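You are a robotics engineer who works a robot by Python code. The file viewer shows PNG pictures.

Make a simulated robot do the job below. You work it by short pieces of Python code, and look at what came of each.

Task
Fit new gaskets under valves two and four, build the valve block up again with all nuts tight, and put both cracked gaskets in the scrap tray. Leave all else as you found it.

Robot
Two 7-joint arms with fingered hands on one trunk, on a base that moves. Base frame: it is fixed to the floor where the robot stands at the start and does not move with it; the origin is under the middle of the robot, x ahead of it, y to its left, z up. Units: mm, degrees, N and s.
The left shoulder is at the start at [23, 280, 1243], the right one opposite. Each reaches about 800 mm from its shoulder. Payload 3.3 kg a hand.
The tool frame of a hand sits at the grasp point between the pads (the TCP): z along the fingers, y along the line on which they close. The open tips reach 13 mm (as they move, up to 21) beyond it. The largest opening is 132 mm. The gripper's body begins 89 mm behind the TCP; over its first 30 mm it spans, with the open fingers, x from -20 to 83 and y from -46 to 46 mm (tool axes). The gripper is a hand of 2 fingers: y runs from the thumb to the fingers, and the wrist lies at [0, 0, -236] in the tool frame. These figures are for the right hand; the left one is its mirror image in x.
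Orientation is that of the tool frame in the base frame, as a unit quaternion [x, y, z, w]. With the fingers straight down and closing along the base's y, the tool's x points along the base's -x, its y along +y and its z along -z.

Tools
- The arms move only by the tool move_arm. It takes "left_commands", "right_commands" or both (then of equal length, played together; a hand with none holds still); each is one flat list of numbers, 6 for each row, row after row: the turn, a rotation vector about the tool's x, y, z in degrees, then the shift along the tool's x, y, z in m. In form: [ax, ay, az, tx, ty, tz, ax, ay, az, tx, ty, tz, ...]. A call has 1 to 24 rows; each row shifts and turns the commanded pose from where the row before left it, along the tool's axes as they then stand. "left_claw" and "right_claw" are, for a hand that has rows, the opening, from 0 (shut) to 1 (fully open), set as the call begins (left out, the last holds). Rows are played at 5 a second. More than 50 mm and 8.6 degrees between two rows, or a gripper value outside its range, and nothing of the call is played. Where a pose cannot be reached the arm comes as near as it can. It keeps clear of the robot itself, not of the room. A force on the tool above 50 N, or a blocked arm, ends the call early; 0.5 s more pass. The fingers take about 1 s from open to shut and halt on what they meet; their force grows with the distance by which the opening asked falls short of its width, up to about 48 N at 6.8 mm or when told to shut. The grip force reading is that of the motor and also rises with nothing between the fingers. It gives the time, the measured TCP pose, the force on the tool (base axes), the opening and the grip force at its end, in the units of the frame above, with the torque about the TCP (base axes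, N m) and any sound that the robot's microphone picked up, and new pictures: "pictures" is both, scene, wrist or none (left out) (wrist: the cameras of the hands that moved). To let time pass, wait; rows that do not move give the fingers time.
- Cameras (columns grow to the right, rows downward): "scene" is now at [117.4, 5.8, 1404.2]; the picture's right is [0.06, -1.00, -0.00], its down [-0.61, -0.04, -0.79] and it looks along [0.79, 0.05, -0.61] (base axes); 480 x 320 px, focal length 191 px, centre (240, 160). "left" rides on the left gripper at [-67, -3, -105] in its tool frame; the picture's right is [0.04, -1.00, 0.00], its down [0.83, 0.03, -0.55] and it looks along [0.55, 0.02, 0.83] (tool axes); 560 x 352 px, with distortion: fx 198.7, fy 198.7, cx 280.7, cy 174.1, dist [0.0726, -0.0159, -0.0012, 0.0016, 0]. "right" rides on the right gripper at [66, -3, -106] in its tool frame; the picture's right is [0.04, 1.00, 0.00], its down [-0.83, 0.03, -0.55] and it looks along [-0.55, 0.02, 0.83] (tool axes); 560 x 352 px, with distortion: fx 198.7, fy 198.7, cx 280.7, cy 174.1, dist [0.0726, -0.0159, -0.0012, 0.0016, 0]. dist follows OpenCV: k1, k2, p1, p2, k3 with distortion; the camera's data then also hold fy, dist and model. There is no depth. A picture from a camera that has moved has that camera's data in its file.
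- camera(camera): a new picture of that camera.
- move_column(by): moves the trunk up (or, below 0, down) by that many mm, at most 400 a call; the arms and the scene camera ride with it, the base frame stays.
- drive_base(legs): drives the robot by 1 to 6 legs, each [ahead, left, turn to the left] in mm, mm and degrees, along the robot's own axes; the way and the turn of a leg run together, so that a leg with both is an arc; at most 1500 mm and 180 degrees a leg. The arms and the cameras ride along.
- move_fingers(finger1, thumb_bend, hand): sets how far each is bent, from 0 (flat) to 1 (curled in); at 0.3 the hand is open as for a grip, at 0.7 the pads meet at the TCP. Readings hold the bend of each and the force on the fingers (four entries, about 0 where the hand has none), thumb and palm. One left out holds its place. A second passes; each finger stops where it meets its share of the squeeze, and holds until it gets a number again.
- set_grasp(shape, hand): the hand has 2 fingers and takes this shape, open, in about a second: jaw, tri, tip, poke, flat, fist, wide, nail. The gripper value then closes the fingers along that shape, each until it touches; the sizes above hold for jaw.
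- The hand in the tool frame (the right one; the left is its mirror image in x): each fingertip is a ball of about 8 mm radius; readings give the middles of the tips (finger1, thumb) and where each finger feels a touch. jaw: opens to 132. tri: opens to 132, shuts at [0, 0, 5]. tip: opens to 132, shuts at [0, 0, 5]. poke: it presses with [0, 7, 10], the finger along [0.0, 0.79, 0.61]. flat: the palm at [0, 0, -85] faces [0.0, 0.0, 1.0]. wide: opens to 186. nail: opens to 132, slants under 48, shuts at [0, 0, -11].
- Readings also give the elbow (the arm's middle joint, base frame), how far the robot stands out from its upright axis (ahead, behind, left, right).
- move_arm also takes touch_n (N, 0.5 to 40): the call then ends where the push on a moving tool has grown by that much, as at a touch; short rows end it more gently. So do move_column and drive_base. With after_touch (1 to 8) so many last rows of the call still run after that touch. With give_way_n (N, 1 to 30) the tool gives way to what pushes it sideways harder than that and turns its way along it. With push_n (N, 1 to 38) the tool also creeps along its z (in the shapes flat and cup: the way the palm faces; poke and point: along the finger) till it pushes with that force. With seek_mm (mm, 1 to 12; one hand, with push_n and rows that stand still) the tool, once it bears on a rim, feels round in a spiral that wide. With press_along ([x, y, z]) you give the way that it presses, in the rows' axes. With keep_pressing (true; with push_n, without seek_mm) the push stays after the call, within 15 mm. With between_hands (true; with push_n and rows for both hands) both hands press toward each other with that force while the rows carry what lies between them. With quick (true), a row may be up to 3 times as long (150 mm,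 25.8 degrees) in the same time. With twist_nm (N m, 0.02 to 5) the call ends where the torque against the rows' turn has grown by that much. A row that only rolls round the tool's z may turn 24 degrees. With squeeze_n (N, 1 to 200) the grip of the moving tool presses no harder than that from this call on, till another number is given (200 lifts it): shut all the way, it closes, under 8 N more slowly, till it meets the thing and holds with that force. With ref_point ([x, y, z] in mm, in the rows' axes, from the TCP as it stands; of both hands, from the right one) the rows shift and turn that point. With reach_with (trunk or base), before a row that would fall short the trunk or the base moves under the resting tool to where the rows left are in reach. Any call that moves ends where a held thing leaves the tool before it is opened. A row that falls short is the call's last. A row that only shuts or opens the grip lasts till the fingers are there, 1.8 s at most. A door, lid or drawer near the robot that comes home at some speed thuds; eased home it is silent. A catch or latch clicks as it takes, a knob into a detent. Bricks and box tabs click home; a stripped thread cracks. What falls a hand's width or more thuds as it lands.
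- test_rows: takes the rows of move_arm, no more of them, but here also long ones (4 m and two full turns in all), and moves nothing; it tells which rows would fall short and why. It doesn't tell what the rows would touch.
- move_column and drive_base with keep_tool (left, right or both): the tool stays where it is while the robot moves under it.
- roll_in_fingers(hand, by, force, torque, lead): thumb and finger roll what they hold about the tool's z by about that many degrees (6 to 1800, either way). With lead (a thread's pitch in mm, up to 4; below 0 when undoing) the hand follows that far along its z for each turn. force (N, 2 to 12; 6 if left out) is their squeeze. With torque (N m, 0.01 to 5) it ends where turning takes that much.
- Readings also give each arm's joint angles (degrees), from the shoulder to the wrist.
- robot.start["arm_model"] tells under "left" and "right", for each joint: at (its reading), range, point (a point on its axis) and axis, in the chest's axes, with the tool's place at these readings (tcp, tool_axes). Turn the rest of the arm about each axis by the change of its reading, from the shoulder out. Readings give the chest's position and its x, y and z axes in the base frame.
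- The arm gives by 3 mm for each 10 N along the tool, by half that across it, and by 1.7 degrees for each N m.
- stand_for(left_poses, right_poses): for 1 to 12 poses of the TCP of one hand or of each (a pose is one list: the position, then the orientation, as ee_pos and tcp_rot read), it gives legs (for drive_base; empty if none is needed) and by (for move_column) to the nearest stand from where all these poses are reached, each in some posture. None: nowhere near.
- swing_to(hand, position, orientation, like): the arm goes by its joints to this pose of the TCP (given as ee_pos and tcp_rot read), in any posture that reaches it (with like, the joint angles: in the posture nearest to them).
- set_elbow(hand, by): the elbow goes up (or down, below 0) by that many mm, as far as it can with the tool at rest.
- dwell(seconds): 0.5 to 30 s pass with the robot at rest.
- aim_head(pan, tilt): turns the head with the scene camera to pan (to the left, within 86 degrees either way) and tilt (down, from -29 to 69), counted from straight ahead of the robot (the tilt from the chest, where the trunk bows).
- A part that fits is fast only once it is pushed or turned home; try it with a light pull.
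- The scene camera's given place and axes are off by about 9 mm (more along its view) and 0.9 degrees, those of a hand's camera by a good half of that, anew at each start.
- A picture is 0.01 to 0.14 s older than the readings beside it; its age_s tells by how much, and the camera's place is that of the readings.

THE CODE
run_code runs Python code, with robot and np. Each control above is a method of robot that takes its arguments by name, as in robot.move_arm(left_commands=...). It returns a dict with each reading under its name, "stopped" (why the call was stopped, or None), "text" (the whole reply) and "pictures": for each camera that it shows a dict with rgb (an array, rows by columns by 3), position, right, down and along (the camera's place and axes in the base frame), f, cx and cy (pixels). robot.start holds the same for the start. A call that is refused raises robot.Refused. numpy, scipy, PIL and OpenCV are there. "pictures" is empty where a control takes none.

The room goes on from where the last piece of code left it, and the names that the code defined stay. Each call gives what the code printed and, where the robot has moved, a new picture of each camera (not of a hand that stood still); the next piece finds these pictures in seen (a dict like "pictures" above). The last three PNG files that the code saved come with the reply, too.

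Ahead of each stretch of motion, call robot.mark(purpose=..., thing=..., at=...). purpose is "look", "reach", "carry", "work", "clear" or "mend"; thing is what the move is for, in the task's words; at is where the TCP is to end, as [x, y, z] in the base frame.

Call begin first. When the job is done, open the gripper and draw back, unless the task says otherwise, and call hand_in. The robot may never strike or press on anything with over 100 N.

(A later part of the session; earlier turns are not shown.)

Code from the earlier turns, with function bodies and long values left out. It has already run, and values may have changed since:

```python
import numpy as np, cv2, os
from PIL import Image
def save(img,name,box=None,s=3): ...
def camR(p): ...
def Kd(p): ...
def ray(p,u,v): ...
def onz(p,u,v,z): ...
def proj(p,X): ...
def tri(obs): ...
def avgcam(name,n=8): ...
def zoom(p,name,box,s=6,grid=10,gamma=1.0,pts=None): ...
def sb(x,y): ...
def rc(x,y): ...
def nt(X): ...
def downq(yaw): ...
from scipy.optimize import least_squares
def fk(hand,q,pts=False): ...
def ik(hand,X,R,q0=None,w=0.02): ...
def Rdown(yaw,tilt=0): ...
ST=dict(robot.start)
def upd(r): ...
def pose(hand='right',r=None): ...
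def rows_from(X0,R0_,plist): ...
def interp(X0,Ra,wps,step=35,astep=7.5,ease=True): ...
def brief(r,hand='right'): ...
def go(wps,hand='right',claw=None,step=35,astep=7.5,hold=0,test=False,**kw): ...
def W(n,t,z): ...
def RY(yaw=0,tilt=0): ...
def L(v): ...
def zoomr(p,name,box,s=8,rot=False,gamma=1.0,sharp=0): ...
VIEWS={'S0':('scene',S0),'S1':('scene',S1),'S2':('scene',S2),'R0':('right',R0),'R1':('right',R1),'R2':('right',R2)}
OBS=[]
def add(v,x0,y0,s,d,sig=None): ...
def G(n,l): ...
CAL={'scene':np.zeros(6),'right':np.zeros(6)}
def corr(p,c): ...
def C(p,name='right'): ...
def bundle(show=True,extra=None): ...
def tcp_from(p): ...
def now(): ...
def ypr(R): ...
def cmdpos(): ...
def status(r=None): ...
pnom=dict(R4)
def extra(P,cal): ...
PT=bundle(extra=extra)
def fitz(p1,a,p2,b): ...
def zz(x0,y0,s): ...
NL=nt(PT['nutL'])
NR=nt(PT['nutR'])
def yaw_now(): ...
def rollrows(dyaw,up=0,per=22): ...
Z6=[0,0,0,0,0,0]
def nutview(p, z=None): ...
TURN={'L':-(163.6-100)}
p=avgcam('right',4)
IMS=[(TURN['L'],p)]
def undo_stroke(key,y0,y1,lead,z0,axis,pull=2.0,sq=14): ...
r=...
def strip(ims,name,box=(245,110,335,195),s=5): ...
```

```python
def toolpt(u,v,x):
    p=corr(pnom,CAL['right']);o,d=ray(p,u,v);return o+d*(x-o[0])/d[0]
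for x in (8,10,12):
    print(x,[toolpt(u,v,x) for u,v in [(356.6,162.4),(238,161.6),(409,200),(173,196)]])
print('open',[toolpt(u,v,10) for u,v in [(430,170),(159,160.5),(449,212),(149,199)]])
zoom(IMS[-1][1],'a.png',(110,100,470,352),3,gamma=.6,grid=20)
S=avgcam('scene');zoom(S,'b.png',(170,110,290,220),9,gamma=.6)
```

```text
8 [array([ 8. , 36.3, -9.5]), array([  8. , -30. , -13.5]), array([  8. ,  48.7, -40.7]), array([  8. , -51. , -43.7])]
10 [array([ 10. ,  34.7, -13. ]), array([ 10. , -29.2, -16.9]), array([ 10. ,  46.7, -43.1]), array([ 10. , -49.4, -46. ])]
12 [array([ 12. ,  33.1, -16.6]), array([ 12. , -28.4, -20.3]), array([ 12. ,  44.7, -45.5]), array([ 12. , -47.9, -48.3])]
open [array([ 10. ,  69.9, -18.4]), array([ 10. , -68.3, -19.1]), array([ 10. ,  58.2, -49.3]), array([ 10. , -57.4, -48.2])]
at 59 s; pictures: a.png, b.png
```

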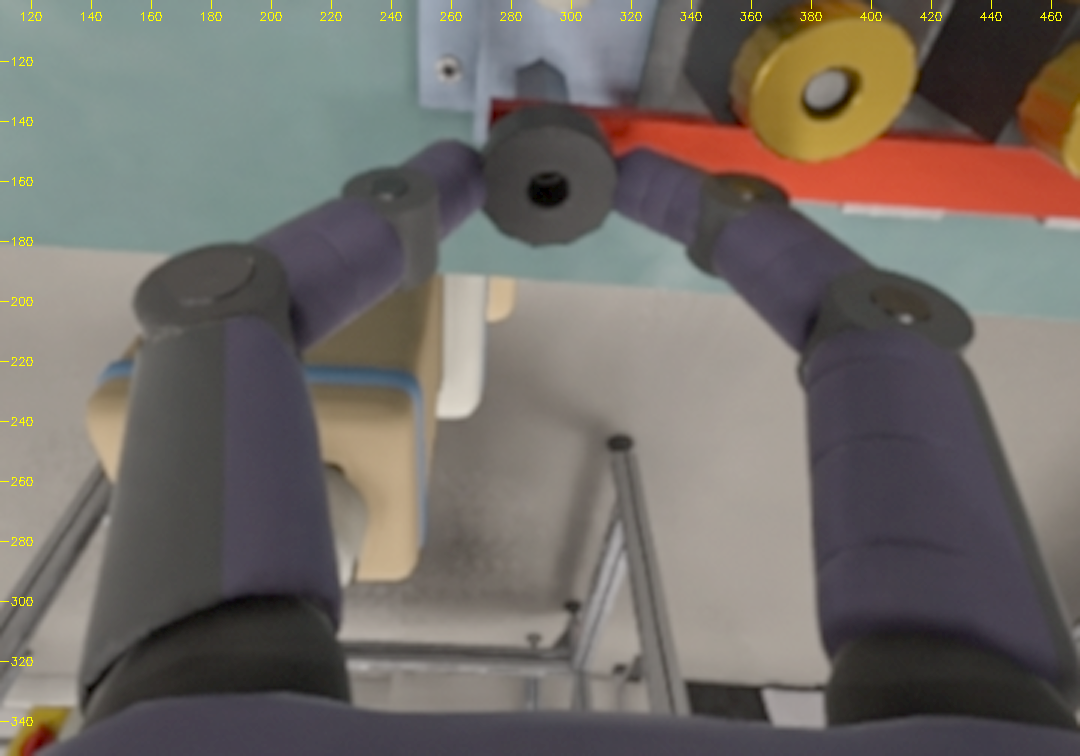

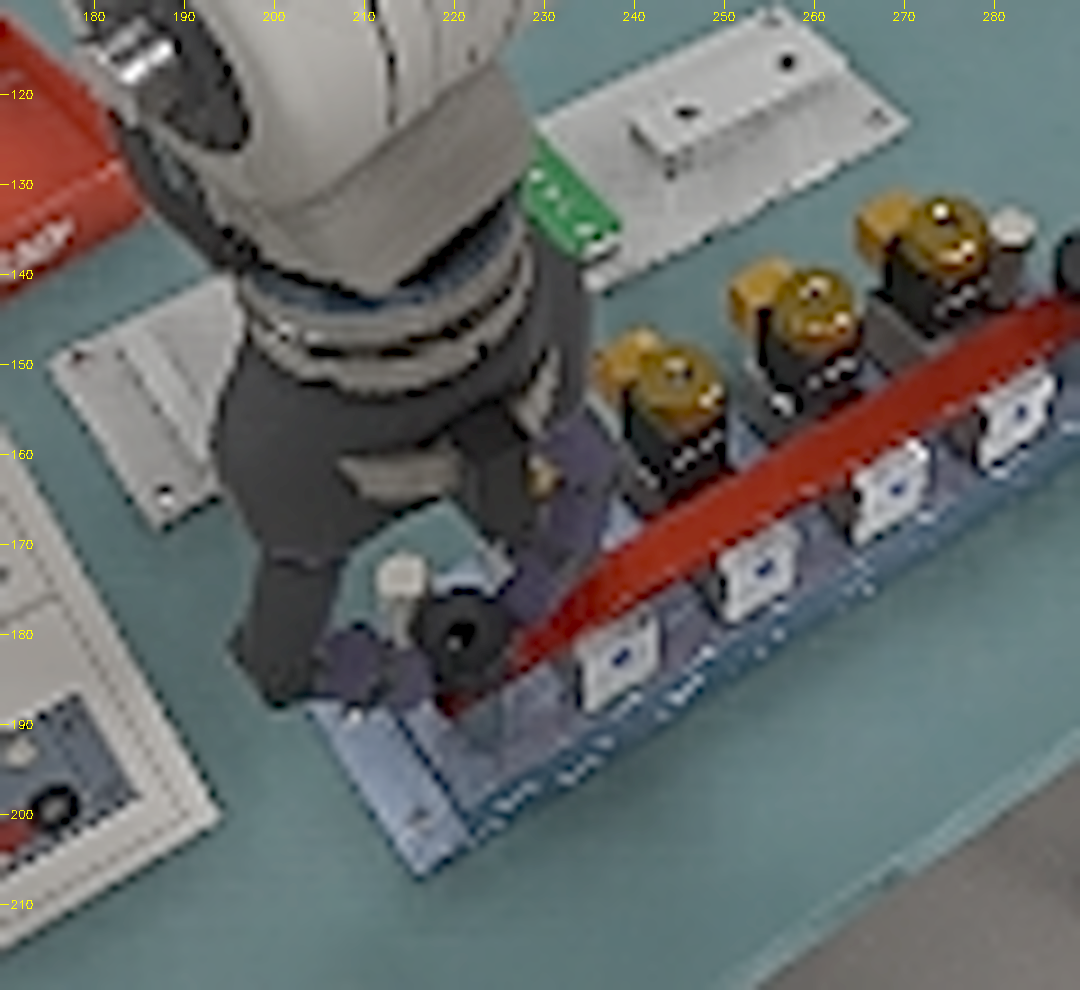

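```python
for i in range(8):
    r=undo_stroke('L',65,185,1.0,936,NL,pull=2.2)
    if r['stopped'] or r['right_mean force'][2]>-0.9: break
strip([IMS[4],IMS[-2],IMS[-1]],'a.png')
```

```text
64.2 None turn -844 yaw 184.9 za 941.8 [593.6 -58.  941.9] Fm [-2.63, 0.09, -3.15] M [-0.01, 0.05, -0.02] touch [[0.1, 14.7, 4.6], [0.0, -13.9, 4.3]] hole [291.5 162.2]
69.6 None turn -964 yaw 184.9 za 941.0 [593.6 -59.3 942. ] Fm [-1.51, 0.44, -4.97] M [-0.03, 0.02, -0.01] touch [[0.2, 15.5, 4.7], [0.9, -13.4, 4.0]] hole [292.  162.9]
75.6 None turn -1084 yaw 185.2 za 939.4 [593.  -58.1 939.6] Fm [-2.5, -2.18, -2.13] M [-0.05, -0.02, -0.04] touch [[-1.1, 14.7, 5.2], [-0.2, -14.3, 4.3]] hole [291.7 164. ]
80.8 None turn -1204 yaw 184.9 za 939.3 [593.3 -58.  940.1] Fm [-3.6, 0.17, -6.35] M [-0.02, 0.01, -0.02] touch [[0.0, 15.3, 5.3], [-0.7, -13.7, 4.6]] hole [292.  163.5]
86.3 None turn -1324 yaw 185.1 za 941.7 [592.9 -57.7 943.4] Fm [-1.53, -0.01, -2.72] M [0.01, 0.01, -0.06] touch [[0.2, 14.6, 5.4], [-0.5, -13.4, 3.7]] hole [292.  162.8]
91.3 None turn -1444 yaw 184.8 za 940.7 [592.8 -59.1 942.3] Fm [-2.97, -0.85, -3.38] M [0.01, 0.02, -0.02] touch [[0.3, 14.6, 5.1], [-0.3, -14.4, 4.0]] hole [291.7 163.3]
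96.6 None turn -1564 yaw 185.3 za 941.8 [593.8 -58.5 943.5] Fm [0.06, 0.39, 0.04] M [0.01, -0.01, 0.01] touch [[-0.6, 15.3, 5.2], [0.3, -14.8, 4.7]] hole [291.7 164.7]
at 97 s; pictures: scene, right, a.png
```

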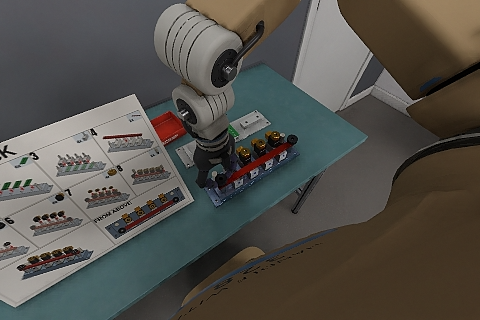

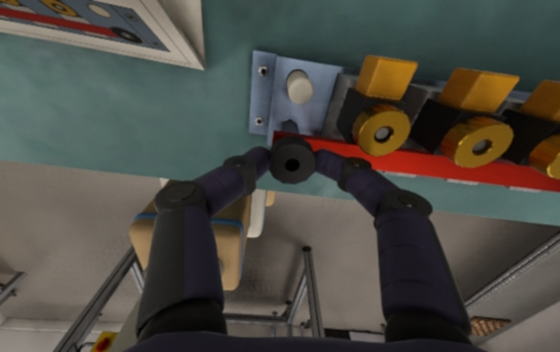

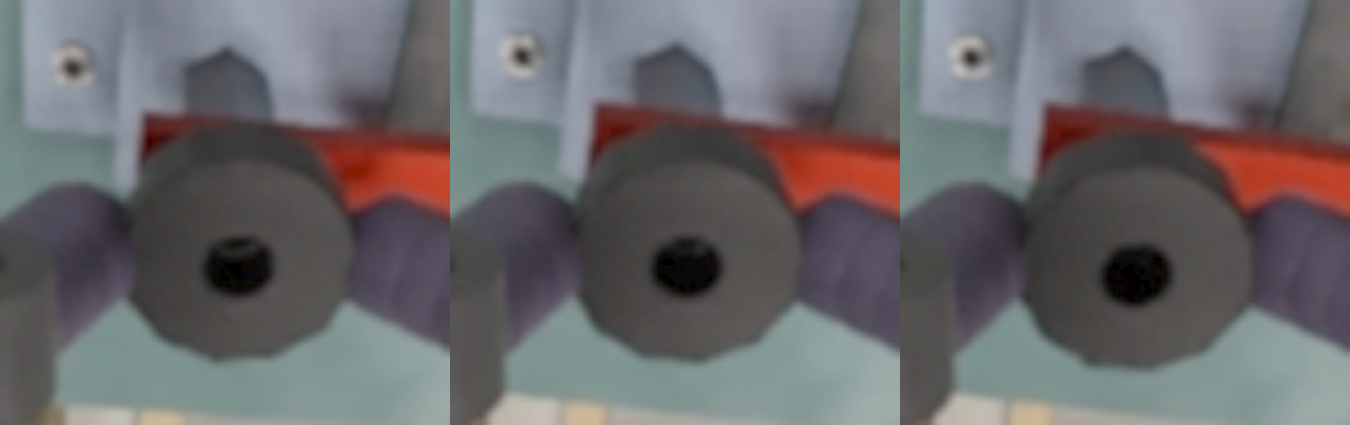

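```python
X,R=pose();NLfree=nt(X)
robot.mark(purpose='carry',thing='left clamp nut',at=L(W(625,-490,868)))
r=go([(X+[0,0,18],R)],step=6,touch_n=6)
if not r['stopped']:
    PL=avgcam('right',4)
    r=go([(W(593,-70,992),RY(178)),(W(605,-330,992),RY(115)),(W(622,-460,950),RY(92)),(W(625,-490,890),RY(90))],step=42,astep=8.4,hold=1,pictures='both')
    status(r)
    zoom(PL,'a.png',(200,80,380,220),7,gamma=.6)
```

```text
t 97.8 stop None | X [587.1 112.9 961.9] nt [595.  -58.5 961.9] ypr [-158.3    0.1    0.2] F [0.0, 0.1, 0.2] M [0.02, -0.04, 0.02] gap 24.6 gf 13.8 {}
t 102.2 stop None | X [ 736.5 -292.3  888.5] nt [ 623.2 -489.4  888.5] ypr [106.4  -0.2  -0. ] F [0.9, -0.6, -0.6] M [0.01, -0.02, 0.0] gap 24.5 gf 13.9 {}
 camoff [  67.7   -3.4 -106.2]
 now [ 623.4 -491.1  888.7] ypr [89.8 -0.2  0.1] cmd tips mid [ 622.  -489.8  884.5] tips [[-0.7, 20.2, 4.9], [-0.3, -20.1, 4.6]] j [108.9, 69.5, -129.9, 78.4, -68.6, 10.7, -80.9]
at 102 s; pictures: scene, right, a.png
```

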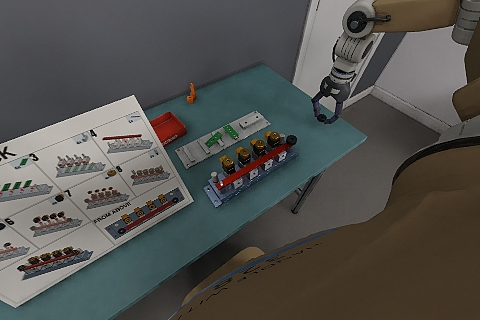

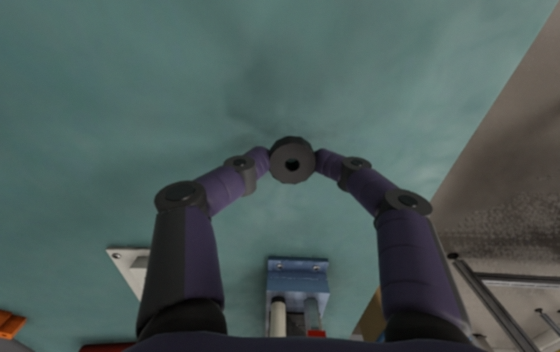

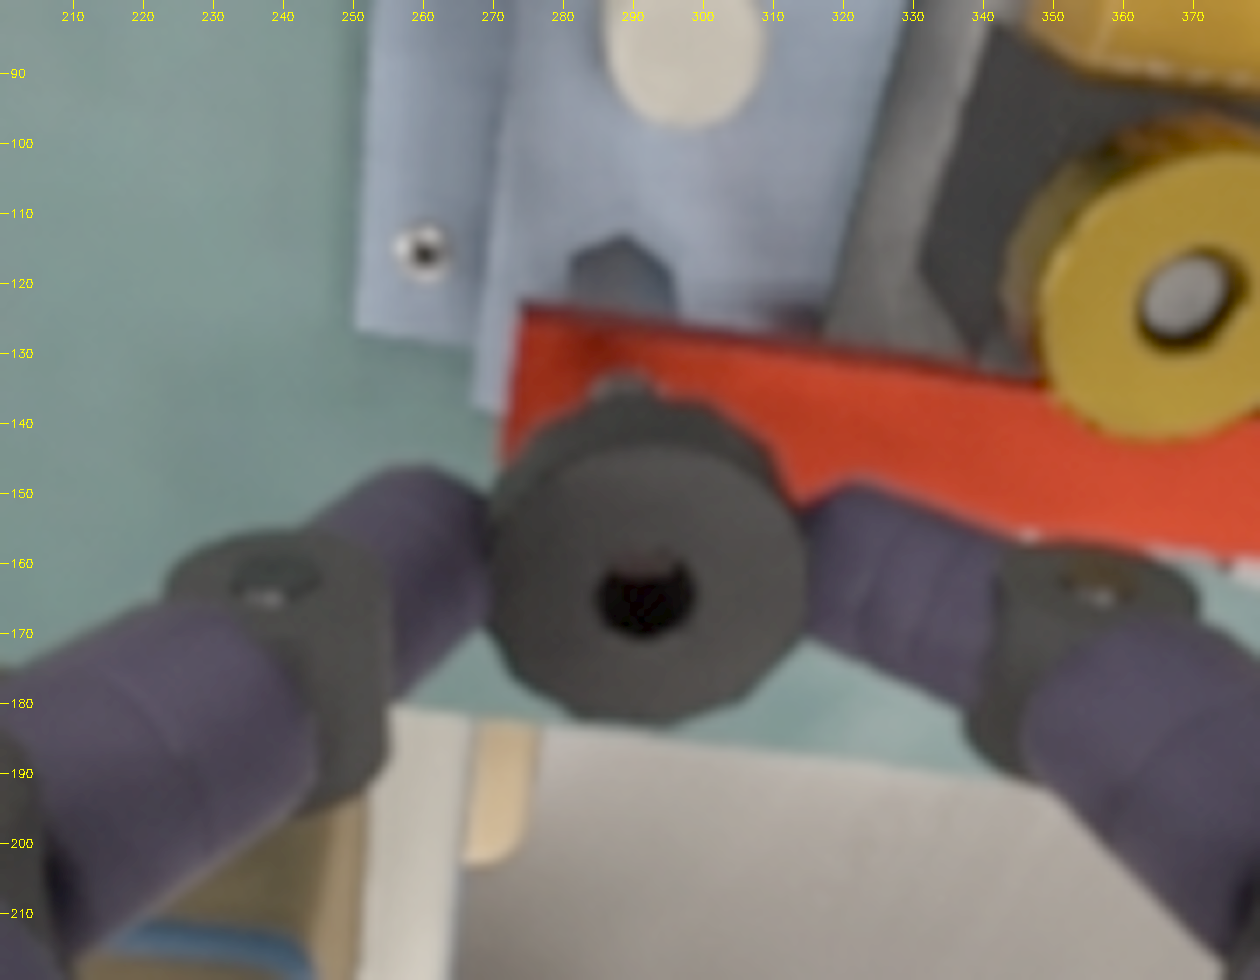

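```python
X,R=now()
r=go([(W(625,-490,872),RY(90),6),(W(625,-490,858),RY(90),2)],touch_n=2.5,pictures='wrist')
status(r);print(r.get('right_touch'),r['right_finger forces'])
p=avgcam('right',4);zoom(p,'a.png',(200,100,380,220),7,gamma=.6)
```

```text
t 104.7 stop stopped in row 9 (right hand): the force on the tool changed by as much as was asked; the commanded pose now lies on the row's line, as far along as the tool got | X [ 736.6 -290.5  865.2] nt [ 623.8 -487.7  865.2] ypr [106.4  -0.2   0.1] F [0.2, -0.1, 0.8] M [0.0, 0.04, 0.04] gap 24.5 gf 14.5 {}
 camoff [  65.7   -3.1 -106.6]
 now [ 624.1 -487.2  866. ] ypr [89.8 -0.3  0.1] cmd tips mid [ 623.4 -488.7  860.5] tips [[-0.7, 20.2, 4.9], [-0.3, -20.1, 4.6]] j [103.3, 68.8, -127.6, 77.1, -65.5, 10.1, -80.7]
[[0.2, 14.8, 4.8], [-0.3, -15.3, 3.5]] [13.1, 0.0, 0.0, 0.1, 13.1, 0.1]
at 105 s; pictures: scene, right, a.png
```

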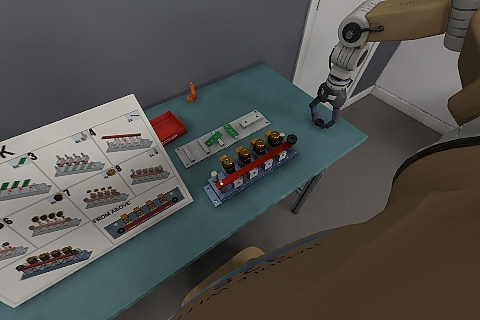

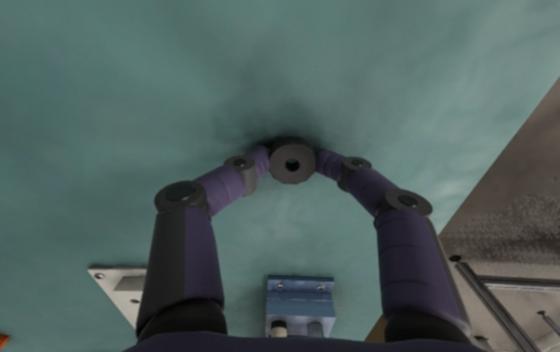

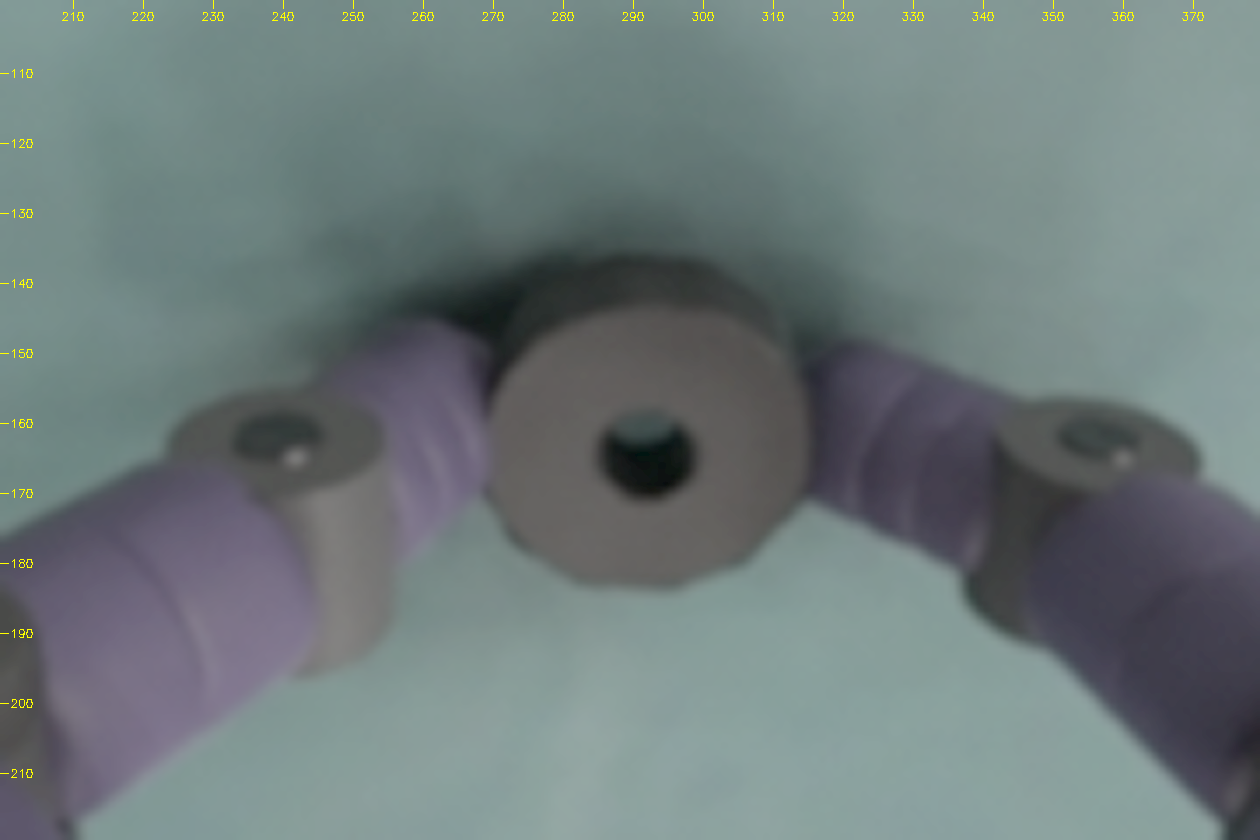

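```python
X,R=pose();PARK={'L':nt(X)}
robot.mark(purpose='clear',thing='left clamp nut',at=L(X+[0,0,30]))
r=upd(robot.move_arm(right_commands=Z6,right_claw=42/132));brief(r)
r=go([(X+[0,0,30],R)],step=15);PnL=avgcam('right',4)
robot.mark(purpose='reach',thing='right clamp nut',at=L(W(NR[0],NR[1],962)))
r=go([(W(612,-430,950),RY(70)),(W(593,-330,975),RY(20)),(W(NR[0],NR[1],962),RY(0))],step=35,astep=8.4,hold=2,claw=46/132,pictures='both')
status(r)
R5=avgcam('right')
pts=list(proj(C(R5),[PT['nutR'],PT['silR'],PT['core4'],PT['plateFR'],PT['dot4'],PT['dot3']]))
zoom(PnL,'b.png',(200,80,380,200),5,gamma=.6)
zoom(R5,'a.png',(220,70,440,220),6,gamma=.6,pts=pts)
```

```text
t 106.0 stop None | X [ 736.6 -290.7  864.9] nt [ 623.7 -487.9  864.9] ypr [106.4  -0.2   0.1] F [-0.2, -1.0, 0.2] M [-0.03, 0.07, -0.01] gap 43.5 gf 0.1 {}
t 107.0 stop None | X [ 735.7 -289.5  896.5] nt [ 623.2 -486.5  896.5] ypr [106.4  -0.2  -0. ] F [0.2, -0.7, -0.2] M [0.01, -0.01, -0.02] gap 42.5 gf 0.0 {}
t 110.5 stop None | X [ 650.3 -118.4  961.7] nt [ 589.9 -298.2  961.7] ypr [16.4  0.  -0.1] F [-0.5, 1.0, 0.3] M [-0.02, 0.0, 0.01] gap 46.0 gf 0.1 {}
 camoff [  67.4   -3.3 -107.6]
 now [ 588.6 -298.6  963.4] ypr [-0.1 -0.1 -0.2] cmd tips mid [ 589.2 -299.7  956.5] tips [[0.3, 31.5, 4.8], [-0.4, -31.0, 4.0]] j [122.1, 61.6, -123.7, 125.4, -77.2, 8.2, 60.6]
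at 111 s; pictures: scene, right, b.png, a.png
```

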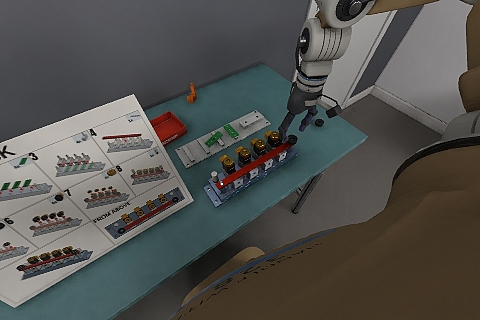

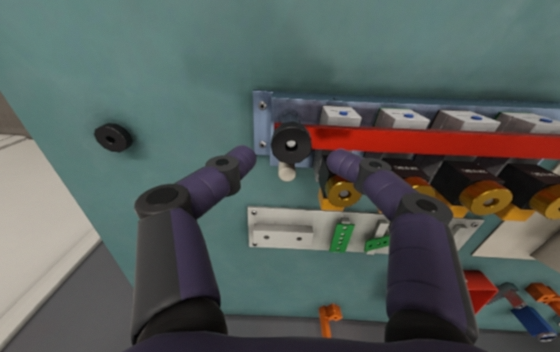

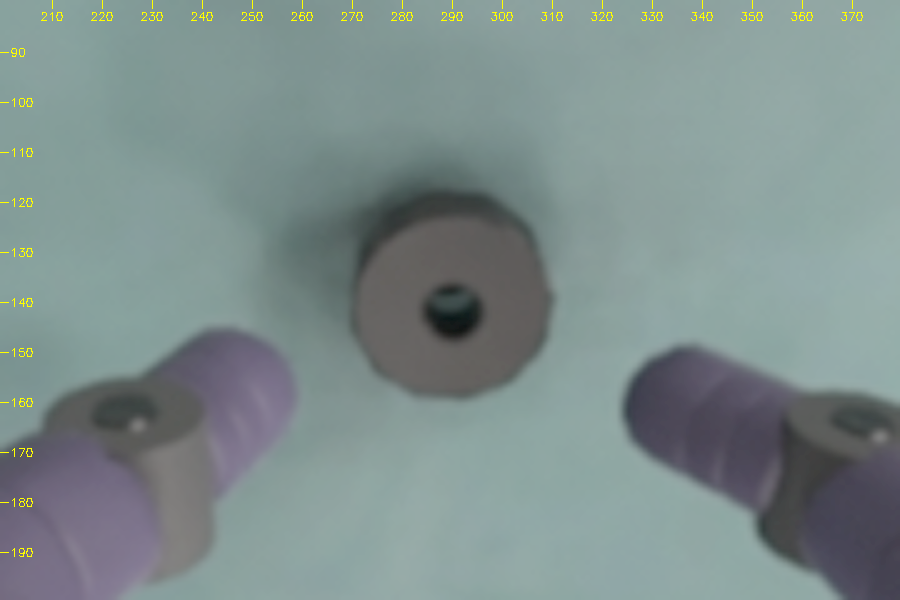

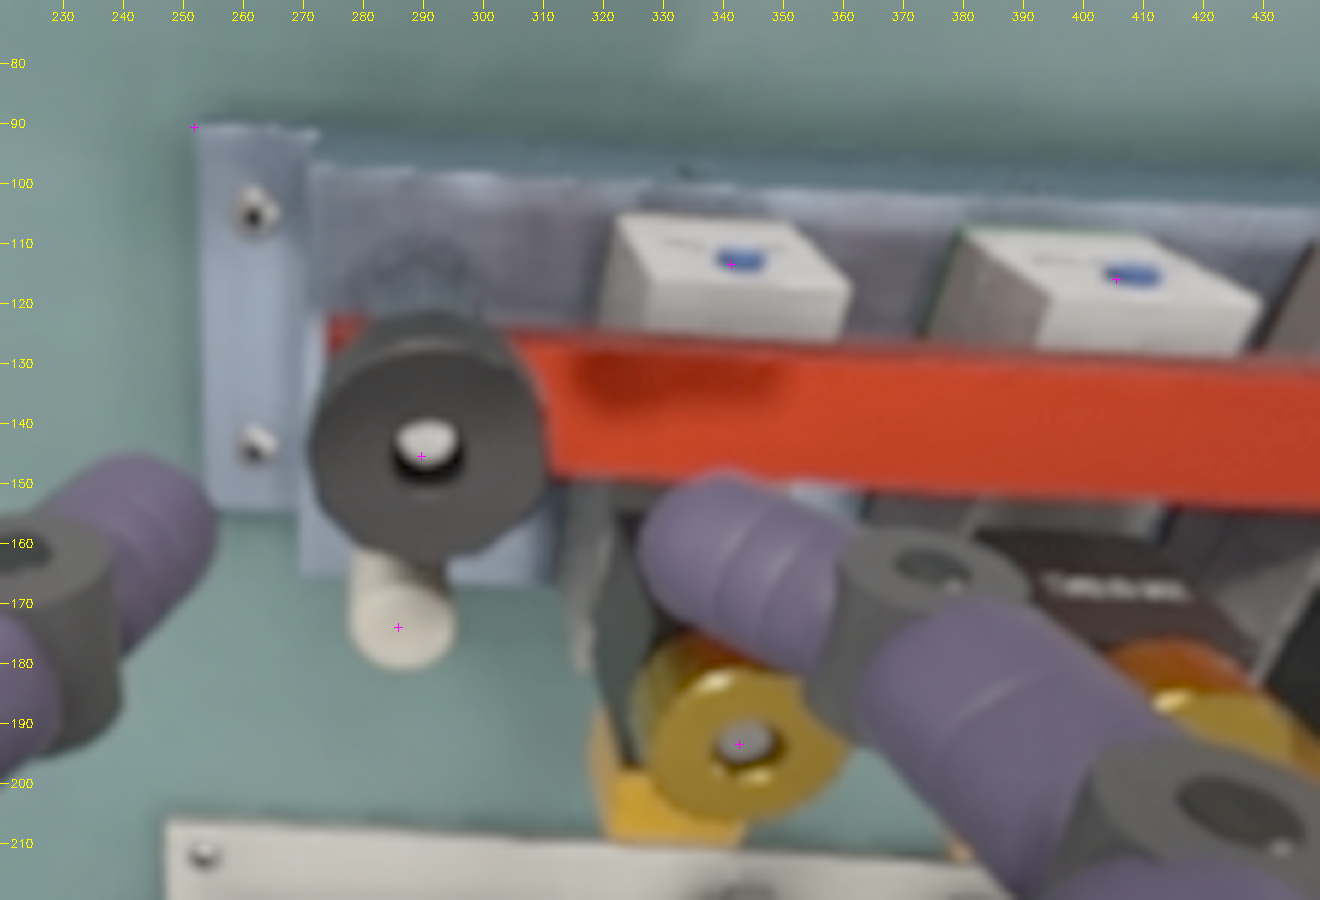

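```python
VIEWS['R5']=('right',R5)
add('R5',220,70,6,dict(nutR=(428,455),silR=(402,626),core4=(745,740),plateFR=(196,123),dot4=(741,260),dot3=(1132,275),rackFR=(165,820),scFR=(204,854)))
import inspect
src=inspect.getsource(bundle) if False else None
def bundle(show=True,extra=None,only=None):
    names=sorted({o[1] for o in OBS});names=[k for k in names if sum(o[1]==k for o in OBS)>1]
    obs=[o for o in OBS if o[1] in names];vs=list(VIEWS)
    X0=np.array([tri([(C(VIEWS[v][1],VIEWS[v][0]),u,w) for v,k2,u,w,s in obs if k2==k])[0] for k in names])
    byv={v:[o for o in obs if o[0]==v] for v in vs}
    pre={v:([names.index(a[1]) for a in o],np.array([a[2:4] for a in o]),np.array([a[4] for a in o])[:,None]) for v,o in byv.items() if o}
    def f(x):
        cal={'scene':x[:6],'right':x[6:12]};dv=x[12:12+6*len(vs)].reshape(-1,6);X=x[12+6*len(vs):].reshape(-1,3);res=[]
        for i,v in enumerate(vs):
            if v not in pre: continue
            p=corr(VIEWS[v][1],cal[VIEWS[v][0]]+dv[i]);ix,uv,sg=pre[v]
            res.append(((proj(p,X[ix])-uv)/sg).ravel())
        res+= [x[:6]/[5,5,9,.6,.6,.6],x[6:12]/[3,3,4,.35,.35,.35],(dv/[.7,.7,.7,.1,.1,.1]).ravel()]
        if extra: res.append(extra(dict(zip(names,X)),cal))
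        return np.concatenate(res)
    s=least_squares(f,np.r_[CAL['scene'],CAL['right'],np.zeros(6*len(vs)),X0.ravel()],loss='soft_l1',f_scale=2)
    CAL['scene'],CAL['right']=s.x[:6],s.x[6:12]
    cov=np.linalg.inv(s.jac.T@s.jac);sd=np.sqrt(np.diag(cov))
    PT=dict(zip(names,s.x[12+6*len(vs):].reshape(-1,3)))
    global DV;DV=dict(zip(vs,s.x[12:12+6*len(vs)].reshape(-1,6)))
    print('rms',np.sqrt(np.mean(s.fun**2)).round(2),{k:v.round(2).tolist() for k,v in CAL.items()},'sd',sd[6:12].round(2).tolist())
    print('dv',{k:v.round(2).tolist() for k,v in list(DV.items())[-3:]})
    for k,d in zip(names,sd[12+6*len(vs):].reshape(-1,3)):
        if show and (only is None or any(k.startswith(o) for o in only)): print(k,nt(PT[k]),d)
    return PT
PT=bundle(extra=extra,only=['nut','core','dot'])
NR=nt(PT['nutR']);NL=nt(PT['nutL'])
Xr,R=pose();Xc,_=now();ST['right_ee_pos']=list((Xc+np.array(r['right_ee_pos']))/2)
r=go([(W(NR[0],NR[1],948),RY(-4)),(W(NR[0],NR[1],936),RY(-5),6)],step=8,hold=1,touch_n=6,claw=42/132)
if not r['stopped']:
    r=upd(robot.move_arm(right_commands=Z6,right_claw=0.0,squeeze_n=20,pictures='wrist'));brief(r);print(r['right_touch'],r['right_mean force'])
    p=avgcam('right',4);print(nutview(p));zoom(p,'a.png',(200,100,380,220),7,gamma=.6)
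```

```text
rms 0.43 {'scene': [-1.19, 4.5, 19.8, -0.24, -0.32, 1.0], 'right': [-5.19, 2.91, -0.28, -0.13, -0.53, -0.18]} sd [0.49, 0.52, 1.03, 0.13, 0.14, 0.13]
dv {'R3': [0.43, -0.28, -0.61, 0.04, 0.02, 0.01], 'R4': [0.27, -0.11, -0.32, 0.01, 0.01, 0.01], 'R5': [-0.37, 0.08, 0.49, -0.04, -0.0, -0.03]}
core1 [ 622.7 -100.7  950.6] [0.6 0.6 1.4]
core2 [ 621.7 -153.1  951.4] [0.6 0.6 1.3]
core3 [ 620.5 -205.2  952.2] [0.9 0.6 1.6]
core4 [ 619.3 -256.9  952.5] [0.7 0.6 1.3]
dot1 [ 576.  -100.1  905.3] [0.6 0.6 1.4]
dot2 [ 575.2 -152.3  905.2] [0.6 0.6 1.3]
dot3 [ 573.9 -204.1  905.8] [0.6 0.6 1.4]
dot4 [ 573.2 -256.   905.9] [0.7 0.6 1.4]
nutL [593.3 -58.1 936.1] [0.5 0.6 1.2]
nutR [ 588.7 -298.3  937. ] [0.8 0.6 1.4]
t 111.9 stop None | X [ 649.8 -121.   934.7] nt [ 588.7 -300.6  934.7] ypr [11.8  0.5  0. ] F [-1.1, 0.3, 0.7] M [0.0, 0.01, 0.0] gap 41.8 gf 0.0 {}
t 113.3 stop None | X [ 650.  -121.1  934.4] nt [ 588.8 -300.7  934.4] ypr [11.8  0.3  0. ] F [-0.2, -0.7, 0.5] M [0.01, -0.02, -0.04] gap 26.2 gf 20.1 {}
[[1.0, 15.7, 4.5], [-0.9, -13.6, 3.9]] [0.09, -0.07, 0.16]
[293.2 166.9]
at 113 s; pictures: scene, right, a.png
```

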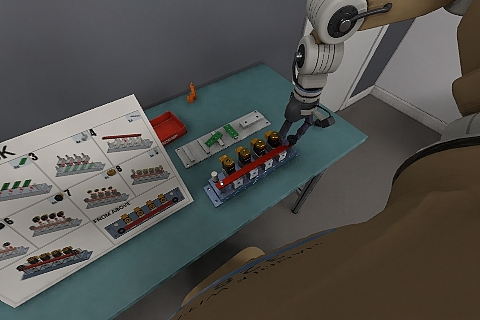

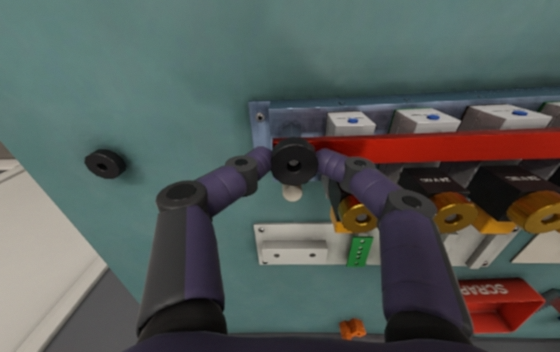

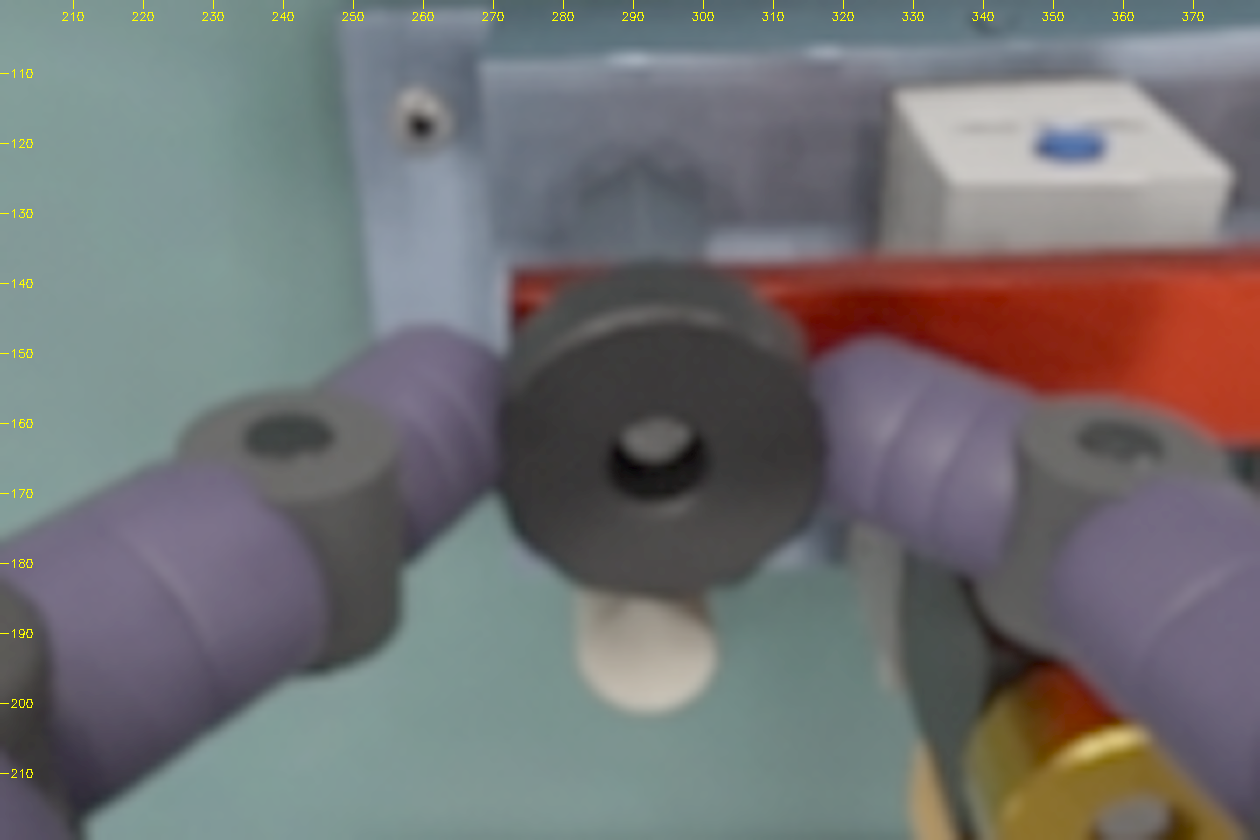

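```python
robot.mark(purpose='work',thing='right clamp nut (undo)',at=L(W(NR[0],NR[1],941)))
TURN['R']=0;IMS=[]
def log(r,key):
    p=avgcam('right',3);IMS.append((TURN[key],p))
    print(r['t'],r['stopped'],'turn',round(TURN[key]),'yaw',round(yaw_now(),1),nt(pose()[0]),'Fm',r.get('right_mean force'),'M',r['right_moment'],'touch',r.get('right_touch'),'hole',nutview(p))
y=yaw_now()
r=upd(robot.move_arm(right_commands=[0,0,0,0,.0012,-.0008]+rollrows(12,0,6)+rollrows(114-y-12,0.4)+Z6*2,right_claw=0.0,squeeze_n=30));TURN['R']-=114-y;log(r,'R')
PULLED=0
def undo2(key,y0,y1,lead=1.0,pull=2.0,sq=14):
    global PULLED
    r=upd(robot.move_arm(right_commands=Z6+rollrows(y0-y1,-PULLED),right_claw=37/132))
    r=upd(robot.move_arm(right_commands=Z6+rollrows(y1-y0,lead*(y1-y0)/360+pull)+Z6*2,right_claw=0.0,squeeze_n=sq));PULLED=pull
    TURN[key]-=y1-y0;log(r,key);return r
for i in range(5):
    r=undo2('R',-6,114,pull=0 if i<4 else 2)
    if r['stopped']: break
```

```text
115.4 None turn -119 yaw 114.1 [ 590.4 -296.9  935.9] Fm [2.53, 1.4, -3.09] M [0.05, 0.0, -0.07] touch [[1.7, 15.4, 4.2], [-0.4, -14.0, 4.7]] hole [292.9 166.3]
121.3 None turn -239 yaw 113.8 [ 589.  -298.5  936.9] Fm [1.72, -0.62, -0.11] M [-0.02, 0.03, -0.04] touch [[0.8, 15.1, 4.2], [-0.5, -14.9, 3.2]] hole [291.6 165.1]
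126.7 None turn -359 yaw 113.9 [ 589.6 -298.   937.7] Fm [1.9, -0.52, 0.13] M [0.0, 0.02, -0.04] touch [[0.5, 14.8, 5.3], [-0.5, -14.2, 4.6]] hole [292.1 164.8]
131.8 None turn -479 yaw 114.0 [ 590.5 -298.1  936. ] Fm [2.18, -0.99, -0.44] M [0.02, -0.06, 0.01] touch [[0.2, 14.7, 4.0], [-1.0, -14.8, 3.9]] hole [292.1 166.1]
136.8 None turn -599 yaw 113.7 [ 589.7 -298.5  937.8] Fm [-0.98, 0.01, -0.09] M [0.03, -0.01, -0.02] touch [[-0.6, 14.3, 4.6], [-1.2, -14.8, 3.7]] hole [291.9 164.3]
141.9 None turn -719 yaw 113.9 [ 588.3 -299.1  939.7] Fm [-1.11, 0.37, -3.13] M [-0.01, 0.04, 0.0] touch [[0.5, 13.0, 4.1], [0.7, -14.3, 4.1]] hole [291.1 163.8]
at 142 s; pictures: scene, right
```

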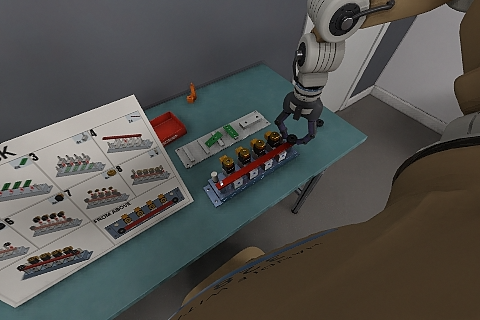

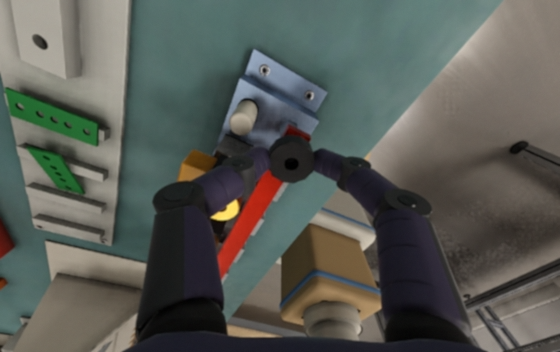

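```python
for i in range(9):
    r=undo2('R',-6,114,pull=2.2)
    if r['stopped'] or r['right_mean force'][2]>-0.9: break
strip([IMS[0],IMS[-2],IMS[-1]],'a.png')
```

```text
147.2 None turn -839 yaw 113.7 [ 589.1 -298.6  939.6] Fm [2.06, -1.73, -0.88] M [0.0, -0.03, 0.01] touch [[0.0, 14.6, 5.5], [0.9, -14.5, 3.8]] hole [290.6 164.2]
at 147 s; pictures: scene, a.png
```

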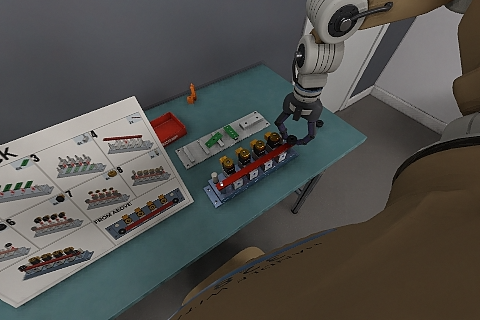

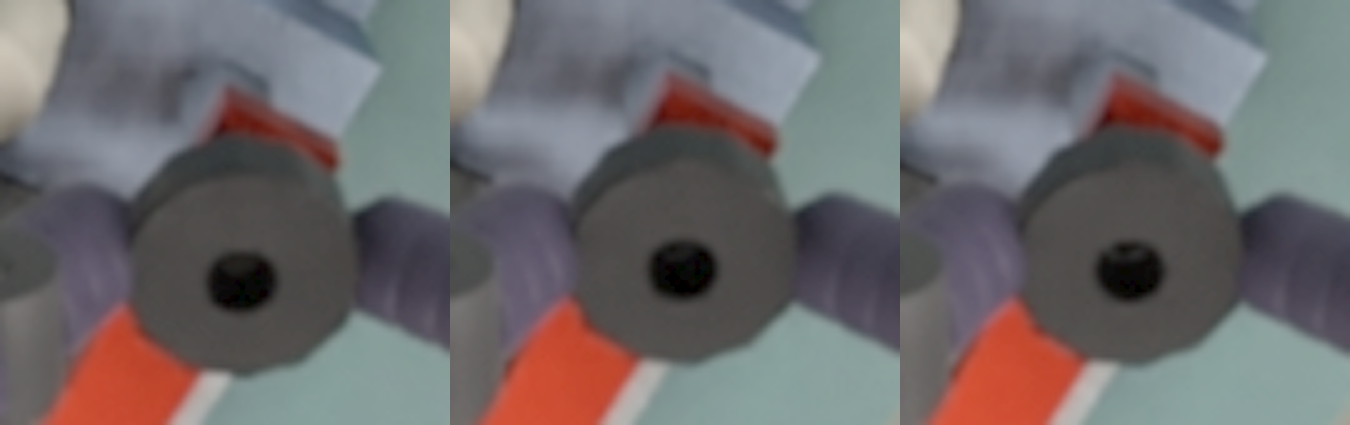

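```python
for i in range(8):
    r=undo2('R',-6,114,pull=2.5)
    if r['stopped'] or np.linalg.norm(r['right_mean force'])<0.8: break
strip([IMS[0],IMS[-2],IMS[-1]],'a.png')
```

```text
152.2 None turn -959 yaw 114.0 [ 589.7 -298.4  940. ] Fm [2.09, -0.08, -4.7] M [-0.03, 0.02, -0.02] touch [[0.1, 13.9, 4.8], [-0.8, -14.3, 4.1]] hole [291.6 164.7]
157.6 None turn -1079 yaw 113.8 [ 589.2 -298.9  941.5] Fm [-0.18, 1.38, -3.77] M [-0.02, 0.03, -0.02] touch [[0.2, 13.8, 5.1], [-0.1, -14.7, 4.9]] hole [291.4 164.5]
163.1 None turn -1199 yaw 114.0 [ 589.1 -299.9  942.8] Fm [1.43, 0.24, -5.39] M [0.01, -0.01, -0.04] touch [[0.0, 14.4, 5.4], [0.2, -14.5, 3.4]] hole [291.  164.1]
169.1 None turn -1319 yaw 114.1 [ 589.9 -298.   942.3] Fm [0.18, -0.16, -3.41] M [-0.04, 0.03, -0.05] touch [[0.2, 13.9, 4.7], [0.4, -14.9, 3.7]] hole [290.9 164.2]
175.2 None turn -1439 yaw 114.0 [ 587.8 -298.3  944.5] Fm [1.19, -1.12, -1.25] M [-0.03, -0.02, -0.02] touch [[-0.5, 14.4, 5.5], [0.4, -14.1, 4.2]] hole [290.9 164.6]
180.2 None turn -1559 yaw 113.8 [ 589.6 -298.   945.1] Fm [0.19, -0.23, 0.04] M [0.02, -0.01, 0.01] touch [[0.1, 15.3, 4.7], [-0.4, -14.2, 4.0]] hole [292.1 165.8]
at 180 s; pictures: scene, right, a.png
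```

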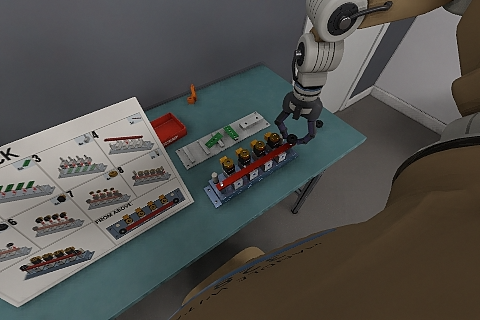

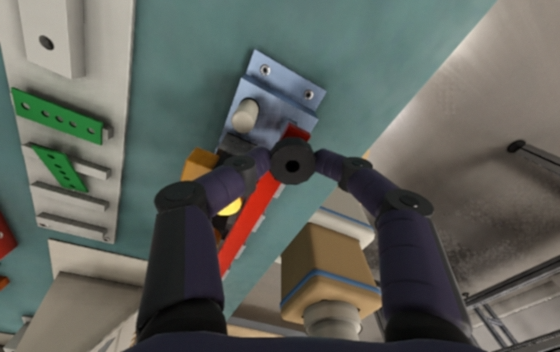

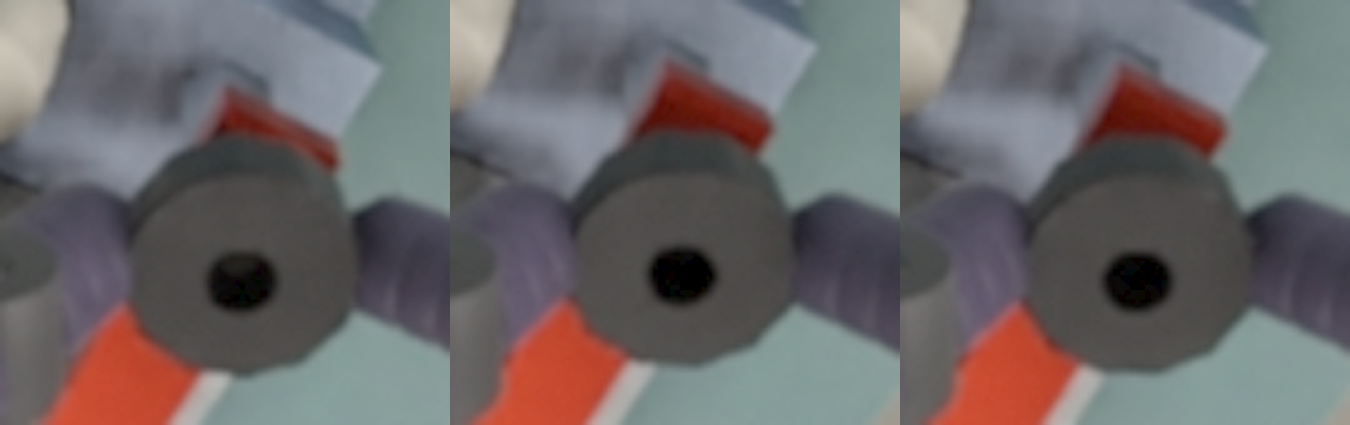

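```python
X,R=pose();NRfree=nt(X)
robot.mark(purpose='carry',thing='right clamp nut',at=L(W(625,-438,866)))
r=go([(X+[0,0,18],R)],step=6,touch_n=6)
if not r['stopped']:
    r=go([(W(592,-330,970),RY(108)),(W(618,-415,935),RY(95)),(W(625,-438,880),RY(90))],step=35,astep=8.4,hold=1)
    r=go([(W(625,-438,871),RY(90),5),(W(625,-438,860),RY(90),2)],touch_n=2.5)
    X,R=pose();PARK['R']=nt(X);print(r.get('right_touch'))
    if r['stopped'] and X[2]<869:
        robot.mark(purpose='clear',thing='right clamp nut',at=L(X+[0,0,35]))
        r=upd(robot.move_arm(right_commands=Z6,right_claw=42/132))
        r=go([(X+[0,0,35],R)],step=18,pictures='both');PnR=avgcam('right',4)
        zoom(PnR,'a.png',(200,40,380,200),5,gamma=.6)
```

```text
t 181.3 stop None | X [ 648.4 -119.8  963.4] nt [ 587.7 -299.   963.4] ypr [130.   -0.1   0.4] F [0.4, -1.1, 0.8] M [0.0, 0.01, 0.02] gap 25.3 gf 13.8 {}
t 183.2 stop None | X [ 725.7 -241.   878.3] nt [ 627.4 -437.2  878.3] ypr [106.8  -0.1  -0.3] F [0.1, -0.3, -0.5] M [-0.01, 0.0, 0.0] gap 25.2 gf 14.2 {}
t 185.3 stop stopped in row 8 (right hand): the force on the tool changed by as much as was asked; the commanded pose now lies on the row's line, as far along as the tool got | X [ 724.6 -242.9  865.6] nt [ 625.8 -438.7  865.6] ypr [106.3   0.2   0. ] F [-0.3, 0.0, 0.8] M [-0.01, 0.05, 0.03] gap 25.3 gf 14.0 {}
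[[0.4, 15.2, 5.0], [0.1, -14.4, 3.7]]
t 187.1 stop None | X [ 723.9 -241.2  901. ] nt [ 625.6 -436.9  901. ] ypr [106.4   0.   -0.3] F [0.4, 0.1, -0.1] M [0.02, -0.02, 0.01] gap 42.9 gf 0.1 {}
at 187 s; pictures: scene, right, a.png
```

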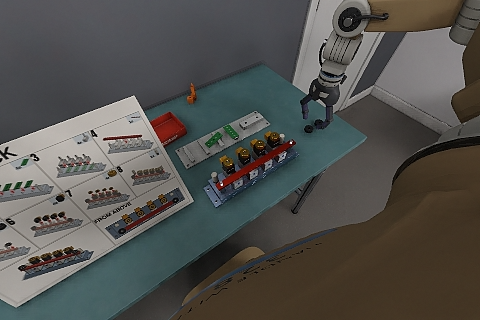

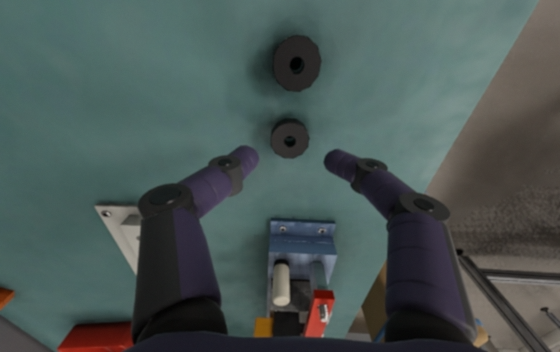

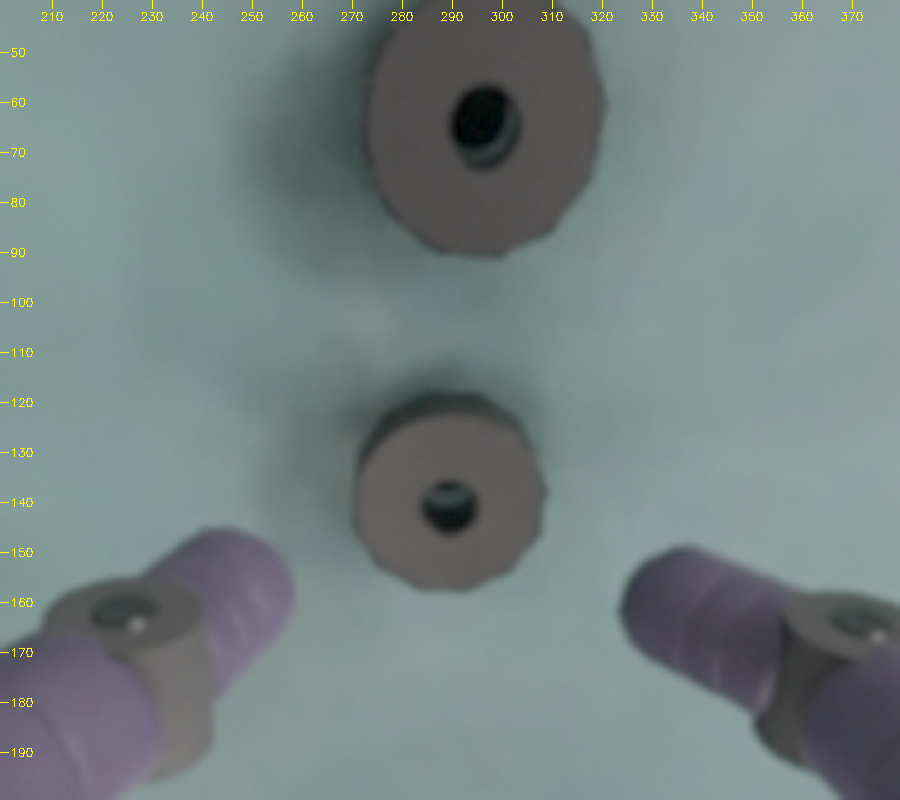

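```python
BY=-1.1
BC=(NL+NR)/2
def est(r):
    Xc,R=now();X=(Xc+np.array(r['right_ee_pos']))/2;ST['right_ee_pos']=list(X);return X,R
est(r)
robot.mark(purpose='reach',thing='clamp bar',at=L(W(BC[0],BC[1],922)))
r=go([(W(615,-410,955),RY(90)),(W(596,-340,992),RY(90+BY)),(W(BC[0],BC[1]-15,992),RY(90+BY)),(W(BC[0],BC[1],970),RY(90+BY),14)],step=40,hold=2,claw=30/132,pictures='both')
status(r)
R6=avgcam('right')
pts=list(proj(C(R6),[PT['core1'],PT['core2'],PT['core3'],W(BC[0],BC[1],920),W(NL[0],NL[1],933),PT['silL']]))
zoom(R6,'a.png',(180,20,400,270),4,gamma=.6,pts=pts)
```

```text
t 190.0 stop None | X [617.9  -1.3 968.1] nt [ 592.1 -176.7  968.1] ypr [105.5  -0.1   0.4] F [-0.2, -0.5, -0.1] M [-0.05, -0.04, 0.02] gap 30.9 gf 0.1 {}
 camoff [  66.3   -2.3 -106.9]
 now [ 591.5 -176.9  969.1] ypr [89.  -0.2  0.3] cmd tips mid [ 591.2 -178.3  965.5] tips [[0.4, 22.6, 5.1], [0.2, -22.8, 3.8]] j [117.6, 38.2, -118.0, 129.5, -68.6, 9.6, -1.0]
at 190 s; pictures: scene, right, a.png
```

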